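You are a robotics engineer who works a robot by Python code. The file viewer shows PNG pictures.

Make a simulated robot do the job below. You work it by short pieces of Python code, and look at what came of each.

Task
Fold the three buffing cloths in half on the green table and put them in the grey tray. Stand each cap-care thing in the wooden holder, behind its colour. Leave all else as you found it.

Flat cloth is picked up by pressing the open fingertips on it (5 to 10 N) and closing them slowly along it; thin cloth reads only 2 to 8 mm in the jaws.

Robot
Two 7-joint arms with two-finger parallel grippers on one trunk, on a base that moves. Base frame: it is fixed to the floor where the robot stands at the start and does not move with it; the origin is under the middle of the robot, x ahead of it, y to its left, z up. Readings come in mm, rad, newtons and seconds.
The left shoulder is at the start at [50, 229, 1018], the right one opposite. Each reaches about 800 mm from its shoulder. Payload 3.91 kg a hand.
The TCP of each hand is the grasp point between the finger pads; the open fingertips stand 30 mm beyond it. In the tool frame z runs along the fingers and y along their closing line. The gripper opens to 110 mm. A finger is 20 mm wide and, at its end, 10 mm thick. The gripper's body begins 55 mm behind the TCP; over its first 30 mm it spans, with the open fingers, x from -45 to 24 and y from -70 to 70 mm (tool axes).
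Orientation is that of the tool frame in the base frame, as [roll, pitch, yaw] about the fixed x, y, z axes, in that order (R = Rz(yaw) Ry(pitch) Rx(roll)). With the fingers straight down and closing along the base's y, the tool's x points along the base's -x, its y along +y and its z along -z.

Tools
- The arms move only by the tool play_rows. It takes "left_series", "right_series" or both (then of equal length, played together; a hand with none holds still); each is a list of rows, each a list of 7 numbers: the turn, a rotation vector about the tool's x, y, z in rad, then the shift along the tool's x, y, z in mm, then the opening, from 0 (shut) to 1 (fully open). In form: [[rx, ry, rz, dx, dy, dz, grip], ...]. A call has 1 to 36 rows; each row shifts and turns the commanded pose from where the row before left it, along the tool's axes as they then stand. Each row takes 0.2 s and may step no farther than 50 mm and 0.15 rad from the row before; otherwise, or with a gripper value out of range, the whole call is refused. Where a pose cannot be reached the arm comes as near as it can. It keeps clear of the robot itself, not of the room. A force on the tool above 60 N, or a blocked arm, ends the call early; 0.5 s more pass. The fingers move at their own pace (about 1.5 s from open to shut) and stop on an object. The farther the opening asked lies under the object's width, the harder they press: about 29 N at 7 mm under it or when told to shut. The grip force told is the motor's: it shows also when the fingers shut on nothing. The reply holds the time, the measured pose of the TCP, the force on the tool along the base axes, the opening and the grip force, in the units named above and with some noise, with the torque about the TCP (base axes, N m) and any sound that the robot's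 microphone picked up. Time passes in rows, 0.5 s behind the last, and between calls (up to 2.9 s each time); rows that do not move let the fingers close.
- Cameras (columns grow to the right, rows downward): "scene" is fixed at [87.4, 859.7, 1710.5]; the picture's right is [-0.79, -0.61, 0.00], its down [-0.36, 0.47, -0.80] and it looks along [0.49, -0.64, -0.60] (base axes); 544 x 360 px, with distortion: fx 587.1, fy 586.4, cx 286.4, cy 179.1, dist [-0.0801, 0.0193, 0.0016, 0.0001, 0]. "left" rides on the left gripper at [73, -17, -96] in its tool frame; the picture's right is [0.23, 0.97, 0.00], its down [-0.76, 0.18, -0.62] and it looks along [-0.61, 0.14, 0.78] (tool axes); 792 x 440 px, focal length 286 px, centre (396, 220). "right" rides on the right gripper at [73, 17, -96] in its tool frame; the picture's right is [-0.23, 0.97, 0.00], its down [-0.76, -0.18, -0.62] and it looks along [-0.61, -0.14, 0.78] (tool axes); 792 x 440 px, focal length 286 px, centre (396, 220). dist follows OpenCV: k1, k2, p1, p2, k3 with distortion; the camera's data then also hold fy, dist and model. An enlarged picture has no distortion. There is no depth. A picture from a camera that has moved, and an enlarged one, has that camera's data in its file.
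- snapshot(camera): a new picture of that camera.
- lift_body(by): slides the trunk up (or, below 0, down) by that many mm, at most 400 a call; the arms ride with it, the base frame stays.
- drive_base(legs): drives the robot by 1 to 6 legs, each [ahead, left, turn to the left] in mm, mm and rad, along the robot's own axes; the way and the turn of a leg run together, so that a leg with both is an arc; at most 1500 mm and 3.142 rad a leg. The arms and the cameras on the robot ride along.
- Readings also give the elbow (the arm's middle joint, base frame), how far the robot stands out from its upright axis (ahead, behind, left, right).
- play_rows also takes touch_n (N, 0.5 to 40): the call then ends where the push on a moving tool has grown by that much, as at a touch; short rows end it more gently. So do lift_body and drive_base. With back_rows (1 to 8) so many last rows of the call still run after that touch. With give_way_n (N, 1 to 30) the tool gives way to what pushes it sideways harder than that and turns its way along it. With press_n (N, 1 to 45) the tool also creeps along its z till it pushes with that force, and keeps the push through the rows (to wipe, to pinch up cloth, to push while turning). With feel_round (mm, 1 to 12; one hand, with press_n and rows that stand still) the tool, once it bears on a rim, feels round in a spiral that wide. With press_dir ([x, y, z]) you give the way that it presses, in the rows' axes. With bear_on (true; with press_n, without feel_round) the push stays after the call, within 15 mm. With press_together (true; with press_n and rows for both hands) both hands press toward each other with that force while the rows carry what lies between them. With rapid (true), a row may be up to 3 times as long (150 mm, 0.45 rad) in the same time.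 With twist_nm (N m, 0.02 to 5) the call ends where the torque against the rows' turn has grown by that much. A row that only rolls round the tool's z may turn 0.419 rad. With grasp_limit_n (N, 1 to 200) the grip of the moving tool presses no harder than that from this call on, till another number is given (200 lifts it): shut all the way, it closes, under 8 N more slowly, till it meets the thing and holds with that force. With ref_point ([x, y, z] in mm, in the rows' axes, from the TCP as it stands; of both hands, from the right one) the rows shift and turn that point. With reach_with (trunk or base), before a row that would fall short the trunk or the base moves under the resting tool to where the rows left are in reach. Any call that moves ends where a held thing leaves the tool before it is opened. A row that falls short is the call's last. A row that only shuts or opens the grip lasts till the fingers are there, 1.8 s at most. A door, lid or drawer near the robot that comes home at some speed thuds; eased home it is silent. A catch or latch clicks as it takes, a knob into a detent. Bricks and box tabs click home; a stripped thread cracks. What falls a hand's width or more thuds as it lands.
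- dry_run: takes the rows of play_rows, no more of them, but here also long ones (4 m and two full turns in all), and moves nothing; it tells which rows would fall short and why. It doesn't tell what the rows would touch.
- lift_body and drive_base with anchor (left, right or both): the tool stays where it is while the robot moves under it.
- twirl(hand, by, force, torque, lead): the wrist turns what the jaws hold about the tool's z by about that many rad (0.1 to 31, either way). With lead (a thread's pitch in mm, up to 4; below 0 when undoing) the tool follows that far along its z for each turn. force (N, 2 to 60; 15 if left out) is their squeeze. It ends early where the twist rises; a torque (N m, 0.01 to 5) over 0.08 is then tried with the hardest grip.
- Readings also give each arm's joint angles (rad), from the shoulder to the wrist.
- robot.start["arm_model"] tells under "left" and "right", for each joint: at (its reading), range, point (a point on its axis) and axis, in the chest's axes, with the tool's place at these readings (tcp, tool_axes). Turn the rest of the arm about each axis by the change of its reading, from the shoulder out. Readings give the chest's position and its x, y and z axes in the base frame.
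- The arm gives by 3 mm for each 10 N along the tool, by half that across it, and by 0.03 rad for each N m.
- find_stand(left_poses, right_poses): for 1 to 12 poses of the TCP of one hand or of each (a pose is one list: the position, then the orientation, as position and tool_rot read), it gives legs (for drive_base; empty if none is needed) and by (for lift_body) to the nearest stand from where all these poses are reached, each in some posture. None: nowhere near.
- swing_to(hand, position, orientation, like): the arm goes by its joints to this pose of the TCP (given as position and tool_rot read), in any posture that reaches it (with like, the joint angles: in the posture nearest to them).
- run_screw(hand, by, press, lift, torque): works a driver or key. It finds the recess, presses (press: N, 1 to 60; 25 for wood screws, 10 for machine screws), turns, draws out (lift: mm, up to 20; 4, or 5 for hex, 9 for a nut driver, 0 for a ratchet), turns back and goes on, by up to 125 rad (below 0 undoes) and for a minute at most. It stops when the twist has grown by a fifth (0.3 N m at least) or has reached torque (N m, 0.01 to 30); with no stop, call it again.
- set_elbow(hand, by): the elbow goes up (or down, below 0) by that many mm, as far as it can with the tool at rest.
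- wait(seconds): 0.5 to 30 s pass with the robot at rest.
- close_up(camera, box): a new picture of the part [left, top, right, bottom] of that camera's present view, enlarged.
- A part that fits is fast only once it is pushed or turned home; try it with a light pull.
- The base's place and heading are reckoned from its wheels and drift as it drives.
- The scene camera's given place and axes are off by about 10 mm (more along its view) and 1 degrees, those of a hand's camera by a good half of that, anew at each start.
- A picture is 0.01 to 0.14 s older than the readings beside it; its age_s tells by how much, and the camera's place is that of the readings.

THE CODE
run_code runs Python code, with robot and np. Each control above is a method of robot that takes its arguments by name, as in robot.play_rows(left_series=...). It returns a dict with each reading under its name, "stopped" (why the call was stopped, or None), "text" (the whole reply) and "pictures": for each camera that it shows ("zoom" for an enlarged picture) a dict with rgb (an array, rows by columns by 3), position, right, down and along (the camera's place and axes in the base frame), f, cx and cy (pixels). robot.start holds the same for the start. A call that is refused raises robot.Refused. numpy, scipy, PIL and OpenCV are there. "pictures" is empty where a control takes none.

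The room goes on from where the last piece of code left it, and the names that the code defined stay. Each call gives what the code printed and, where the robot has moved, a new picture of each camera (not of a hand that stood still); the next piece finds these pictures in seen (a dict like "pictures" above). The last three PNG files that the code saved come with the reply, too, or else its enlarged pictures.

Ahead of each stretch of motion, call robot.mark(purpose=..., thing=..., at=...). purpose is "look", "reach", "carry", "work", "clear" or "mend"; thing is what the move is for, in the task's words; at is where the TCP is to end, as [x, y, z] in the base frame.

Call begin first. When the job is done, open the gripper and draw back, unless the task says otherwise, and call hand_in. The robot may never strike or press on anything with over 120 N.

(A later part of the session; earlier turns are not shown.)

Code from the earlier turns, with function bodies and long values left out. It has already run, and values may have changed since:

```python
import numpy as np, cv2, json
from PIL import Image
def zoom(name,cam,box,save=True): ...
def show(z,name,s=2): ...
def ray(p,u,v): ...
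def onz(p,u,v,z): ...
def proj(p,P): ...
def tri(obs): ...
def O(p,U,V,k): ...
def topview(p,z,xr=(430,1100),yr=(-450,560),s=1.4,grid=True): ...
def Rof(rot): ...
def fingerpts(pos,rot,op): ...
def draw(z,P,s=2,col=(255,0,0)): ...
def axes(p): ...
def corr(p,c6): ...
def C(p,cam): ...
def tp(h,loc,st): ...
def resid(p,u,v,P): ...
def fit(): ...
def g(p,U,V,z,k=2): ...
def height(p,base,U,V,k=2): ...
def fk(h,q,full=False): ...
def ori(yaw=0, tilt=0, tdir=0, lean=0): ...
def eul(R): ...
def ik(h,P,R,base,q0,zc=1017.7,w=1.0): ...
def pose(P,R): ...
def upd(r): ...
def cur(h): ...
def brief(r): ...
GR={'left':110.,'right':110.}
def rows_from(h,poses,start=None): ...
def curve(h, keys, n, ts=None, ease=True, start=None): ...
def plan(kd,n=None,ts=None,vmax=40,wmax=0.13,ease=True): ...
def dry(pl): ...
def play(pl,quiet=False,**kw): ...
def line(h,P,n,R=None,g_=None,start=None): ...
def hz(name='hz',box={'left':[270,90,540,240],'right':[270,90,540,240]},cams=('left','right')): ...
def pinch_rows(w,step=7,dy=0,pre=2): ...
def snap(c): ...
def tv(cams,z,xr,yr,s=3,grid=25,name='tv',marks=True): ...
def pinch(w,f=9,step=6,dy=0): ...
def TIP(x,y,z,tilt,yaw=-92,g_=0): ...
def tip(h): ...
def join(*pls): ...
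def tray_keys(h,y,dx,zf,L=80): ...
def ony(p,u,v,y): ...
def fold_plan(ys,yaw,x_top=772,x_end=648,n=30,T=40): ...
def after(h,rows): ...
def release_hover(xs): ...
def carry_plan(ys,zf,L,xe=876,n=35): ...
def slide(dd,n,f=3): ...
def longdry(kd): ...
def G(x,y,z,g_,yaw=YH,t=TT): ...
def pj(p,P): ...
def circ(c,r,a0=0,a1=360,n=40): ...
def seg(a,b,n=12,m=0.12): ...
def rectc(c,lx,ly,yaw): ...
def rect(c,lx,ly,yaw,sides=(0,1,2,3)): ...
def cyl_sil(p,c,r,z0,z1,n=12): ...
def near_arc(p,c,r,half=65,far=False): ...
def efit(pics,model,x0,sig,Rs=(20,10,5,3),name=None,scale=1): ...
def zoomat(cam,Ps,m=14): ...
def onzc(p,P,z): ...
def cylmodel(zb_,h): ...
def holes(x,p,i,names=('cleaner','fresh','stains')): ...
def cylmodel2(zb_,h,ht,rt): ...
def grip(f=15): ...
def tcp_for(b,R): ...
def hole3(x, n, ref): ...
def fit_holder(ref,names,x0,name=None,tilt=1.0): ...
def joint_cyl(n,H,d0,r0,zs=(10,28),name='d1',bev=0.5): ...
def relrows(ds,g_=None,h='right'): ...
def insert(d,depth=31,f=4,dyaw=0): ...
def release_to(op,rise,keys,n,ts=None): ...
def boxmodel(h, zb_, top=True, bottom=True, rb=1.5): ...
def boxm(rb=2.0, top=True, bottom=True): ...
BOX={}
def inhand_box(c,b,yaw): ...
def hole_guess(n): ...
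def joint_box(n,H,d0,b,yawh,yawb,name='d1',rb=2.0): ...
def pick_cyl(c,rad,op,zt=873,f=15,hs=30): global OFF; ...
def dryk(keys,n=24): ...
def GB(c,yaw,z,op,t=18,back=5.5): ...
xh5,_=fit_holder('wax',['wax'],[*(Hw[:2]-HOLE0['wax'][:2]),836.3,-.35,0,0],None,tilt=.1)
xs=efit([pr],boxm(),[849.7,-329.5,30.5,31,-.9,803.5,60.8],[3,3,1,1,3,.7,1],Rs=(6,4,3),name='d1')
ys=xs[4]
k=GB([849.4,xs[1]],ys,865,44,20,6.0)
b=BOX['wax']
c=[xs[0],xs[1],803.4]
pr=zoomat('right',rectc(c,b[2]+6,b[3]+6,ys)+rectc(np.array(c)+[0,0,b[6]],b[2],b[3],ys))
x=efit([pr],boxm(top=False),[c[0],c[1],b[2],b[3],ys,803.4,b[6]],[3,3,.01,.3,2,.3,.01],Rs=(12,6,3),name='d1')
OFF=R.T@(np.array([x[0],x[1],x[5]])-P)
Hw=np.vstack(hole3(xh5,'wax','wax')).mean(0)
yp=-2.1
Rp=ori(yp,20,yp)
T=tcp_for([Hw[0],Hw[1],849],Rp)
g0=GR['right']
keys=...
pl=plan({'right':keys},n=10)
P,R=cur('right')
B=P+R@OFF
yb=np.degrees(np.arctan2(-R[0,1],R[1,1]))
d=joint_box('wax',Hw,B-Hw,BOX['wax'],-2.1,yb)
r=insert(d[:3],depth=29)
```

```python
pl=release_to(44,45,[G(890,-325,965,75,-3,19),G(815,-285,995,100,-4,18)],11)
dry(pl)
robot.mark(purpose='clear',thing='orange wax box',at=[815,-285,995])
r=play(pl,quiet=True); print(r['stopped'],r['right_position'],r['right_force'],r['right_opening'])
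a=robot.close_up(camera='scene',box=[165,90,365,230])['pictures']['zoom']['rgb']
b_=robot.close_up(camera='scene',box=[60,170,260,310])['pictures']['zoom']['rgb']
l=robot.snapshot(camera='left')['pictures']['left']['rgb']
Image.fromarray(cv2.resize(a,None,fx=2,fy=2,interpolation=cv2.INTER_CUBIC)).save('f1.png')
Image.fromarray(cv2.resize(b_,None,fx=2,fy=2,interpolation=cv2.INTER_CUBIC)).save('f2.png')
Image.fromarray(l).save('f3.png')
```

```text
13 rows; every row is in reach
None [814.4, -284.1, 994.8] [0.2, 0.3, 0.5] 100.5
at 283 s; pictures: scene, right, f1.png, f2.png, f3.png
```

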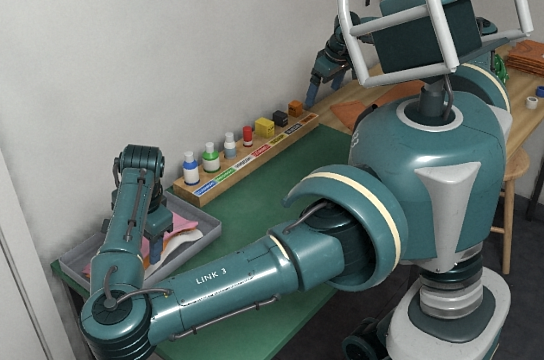

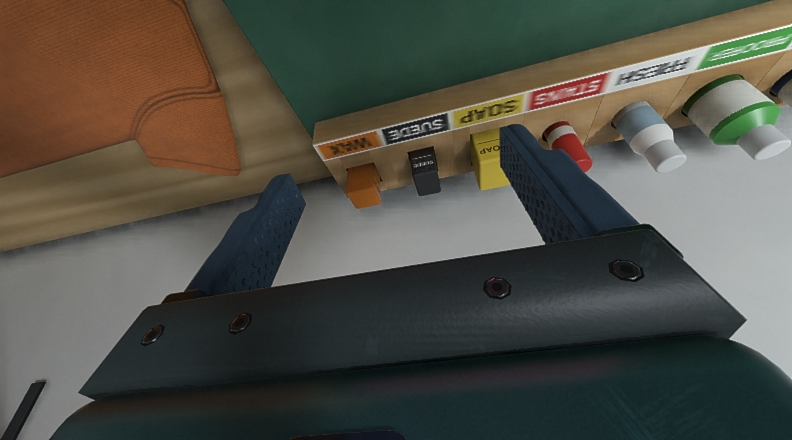

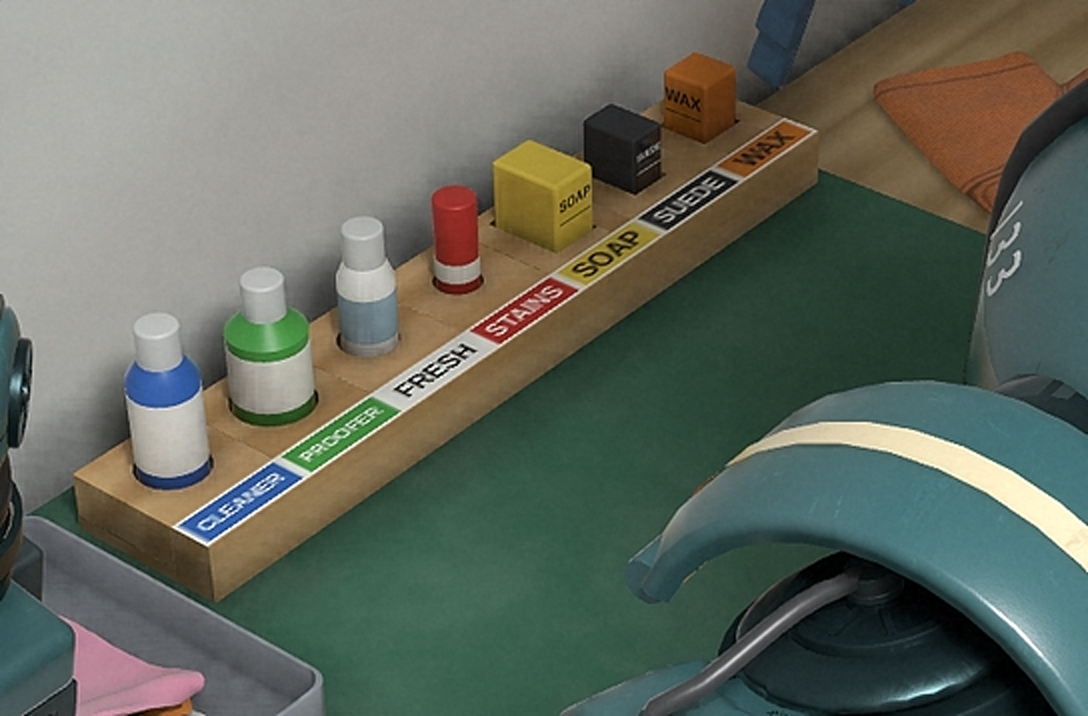

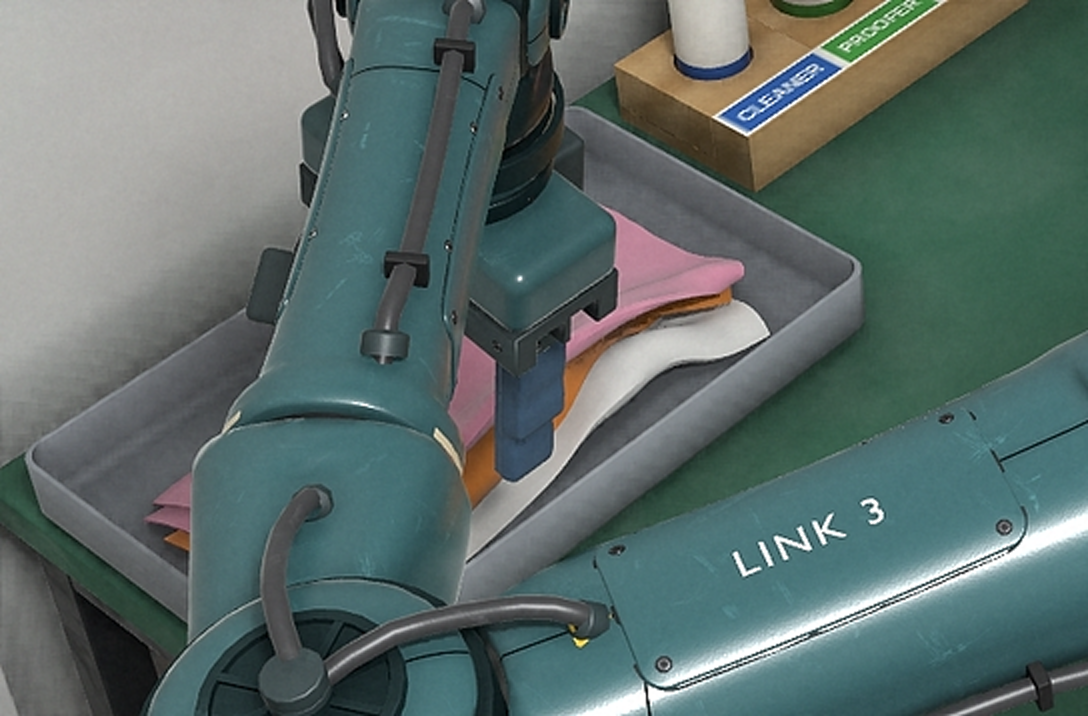

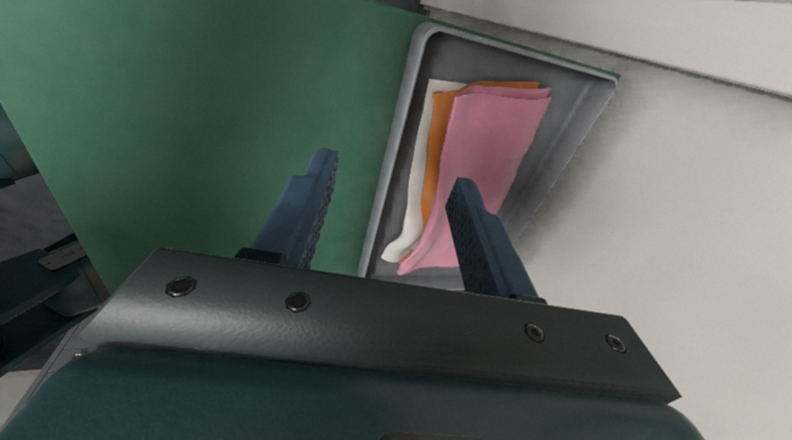

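```python
s0=robot.start['pictures']['scene']['rgb']; s1=robot.snapshot(camera='scene')['pictures']['scene']['rgb']
Image.fromarray(cv2.resize(np.vstack([s0,s1]),None,fx=2,fy=2,interpolation=cv2.INTER_CUBIC)).save('f1.png')
z=robot.close_up(camera='left',box=[290,10,650,300])['pictures']['zoom']['rgb']
Image.fromarray(cv2.resize(z,None,fx=1.8,fy=1.8,interpolation=cv2.INTER_CUBIC)).save('f2.png')
z=robot.close_up(camera='scene',box=[320,0,544,150])['pictures']['zoom']['rgb']
Image.fromarray(cv2.resize(z,None,fx=1.8,fy=1.8,interpolation=cv2.INTER_CUBIC)).save('f3.png')
```

```text
at 283 s; pictures: f1.png, f2.png, f3.png
```

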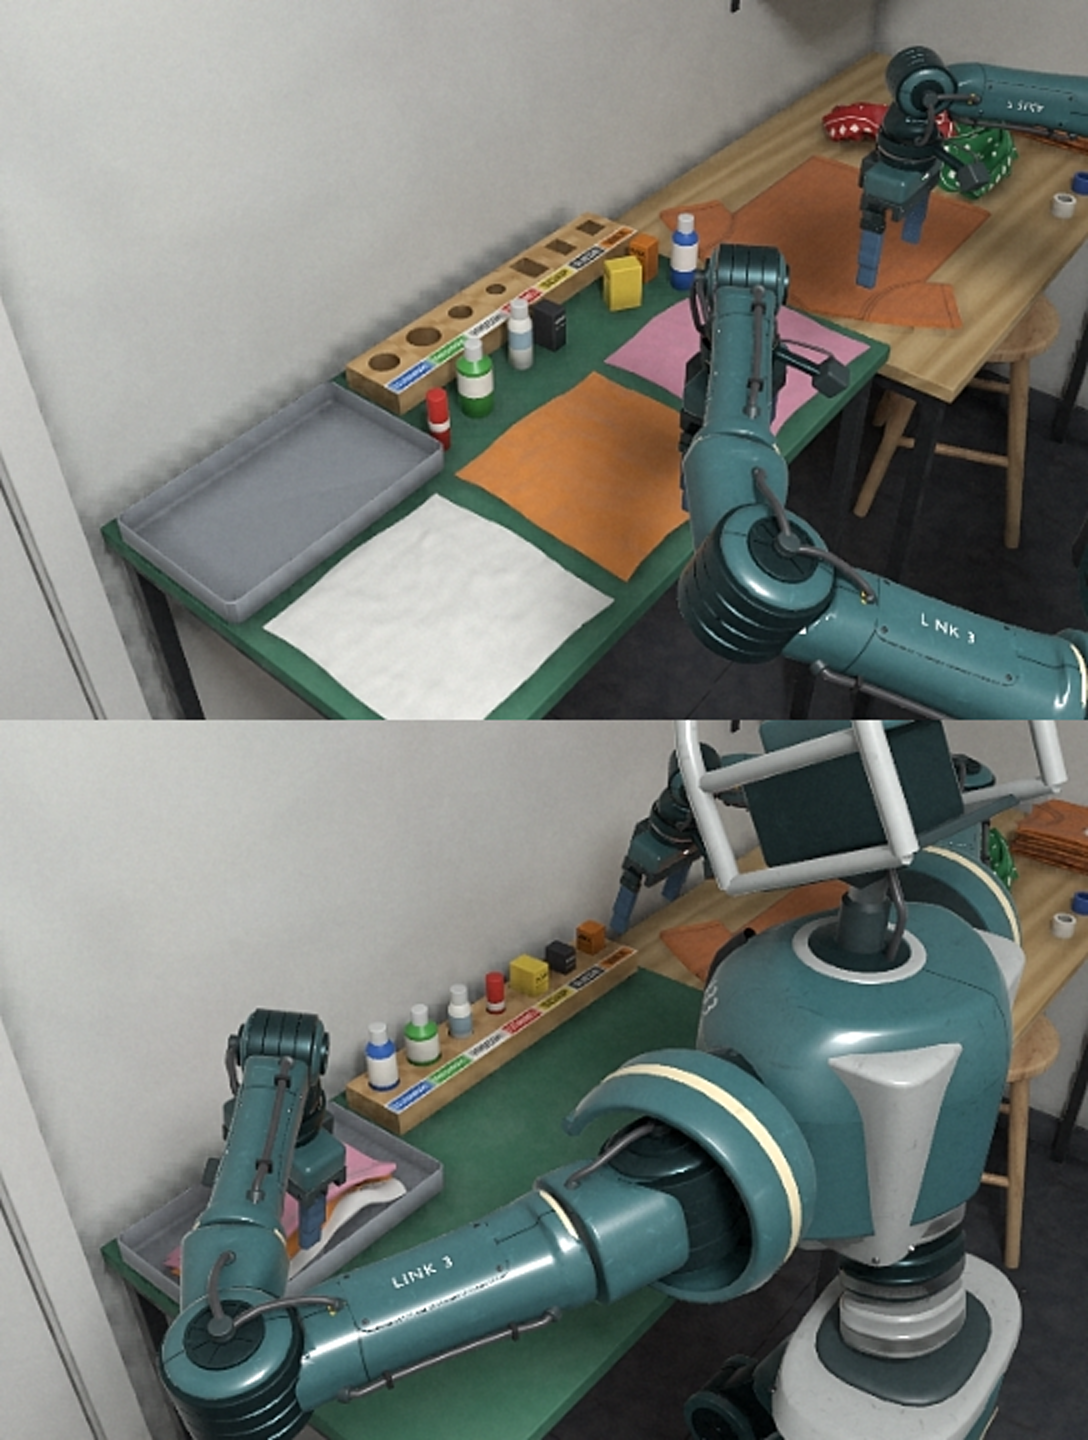

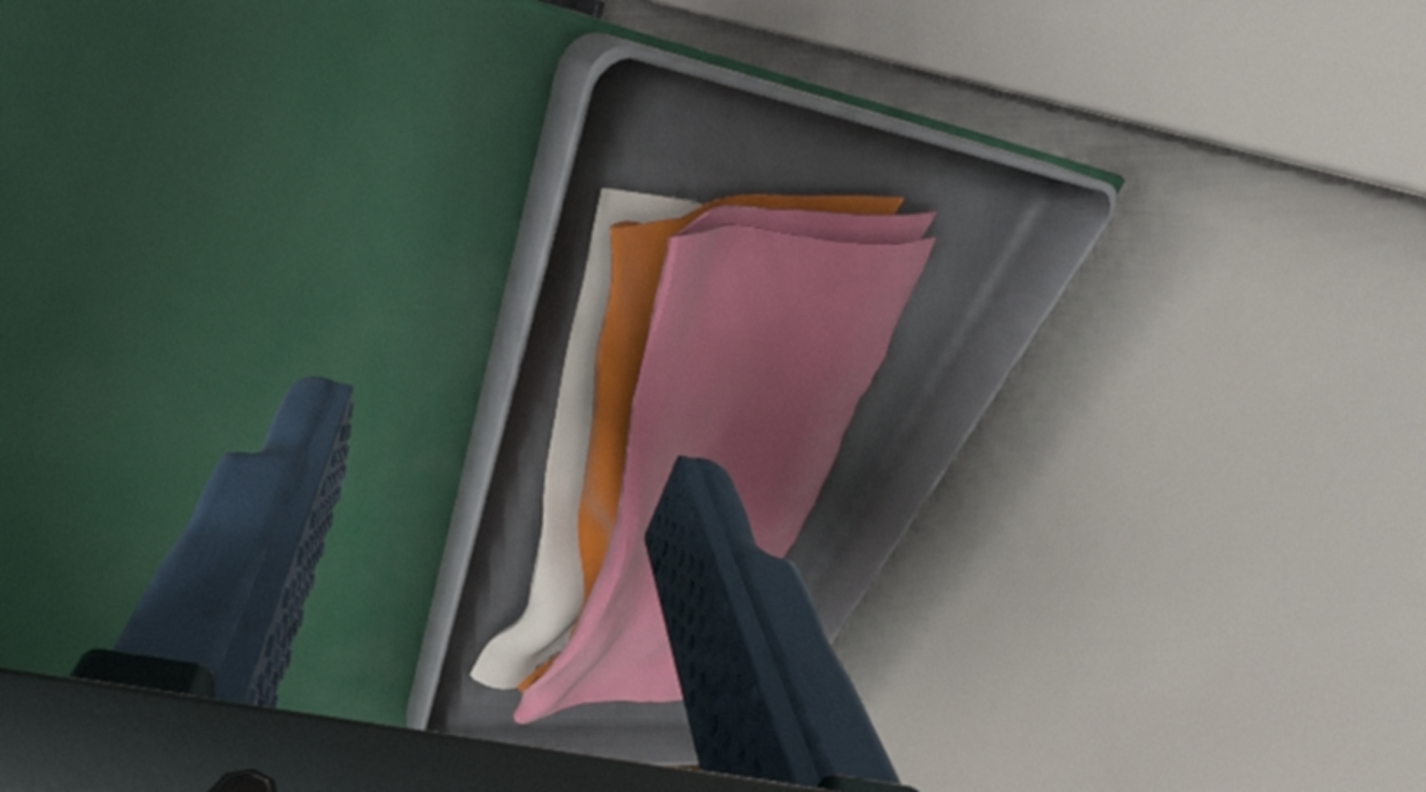

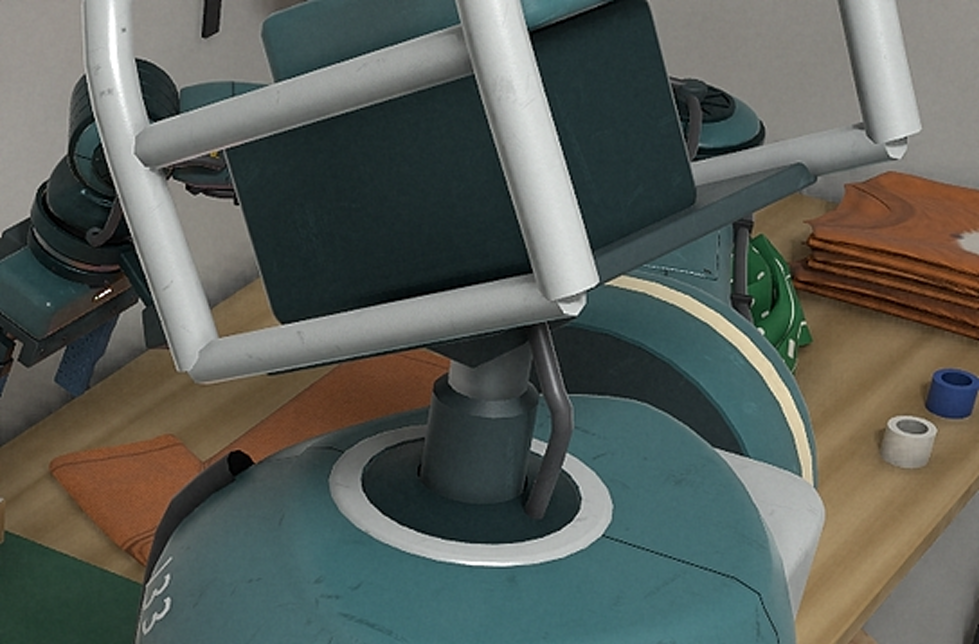

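Request:
hand_in()

```text
Handed in.
```

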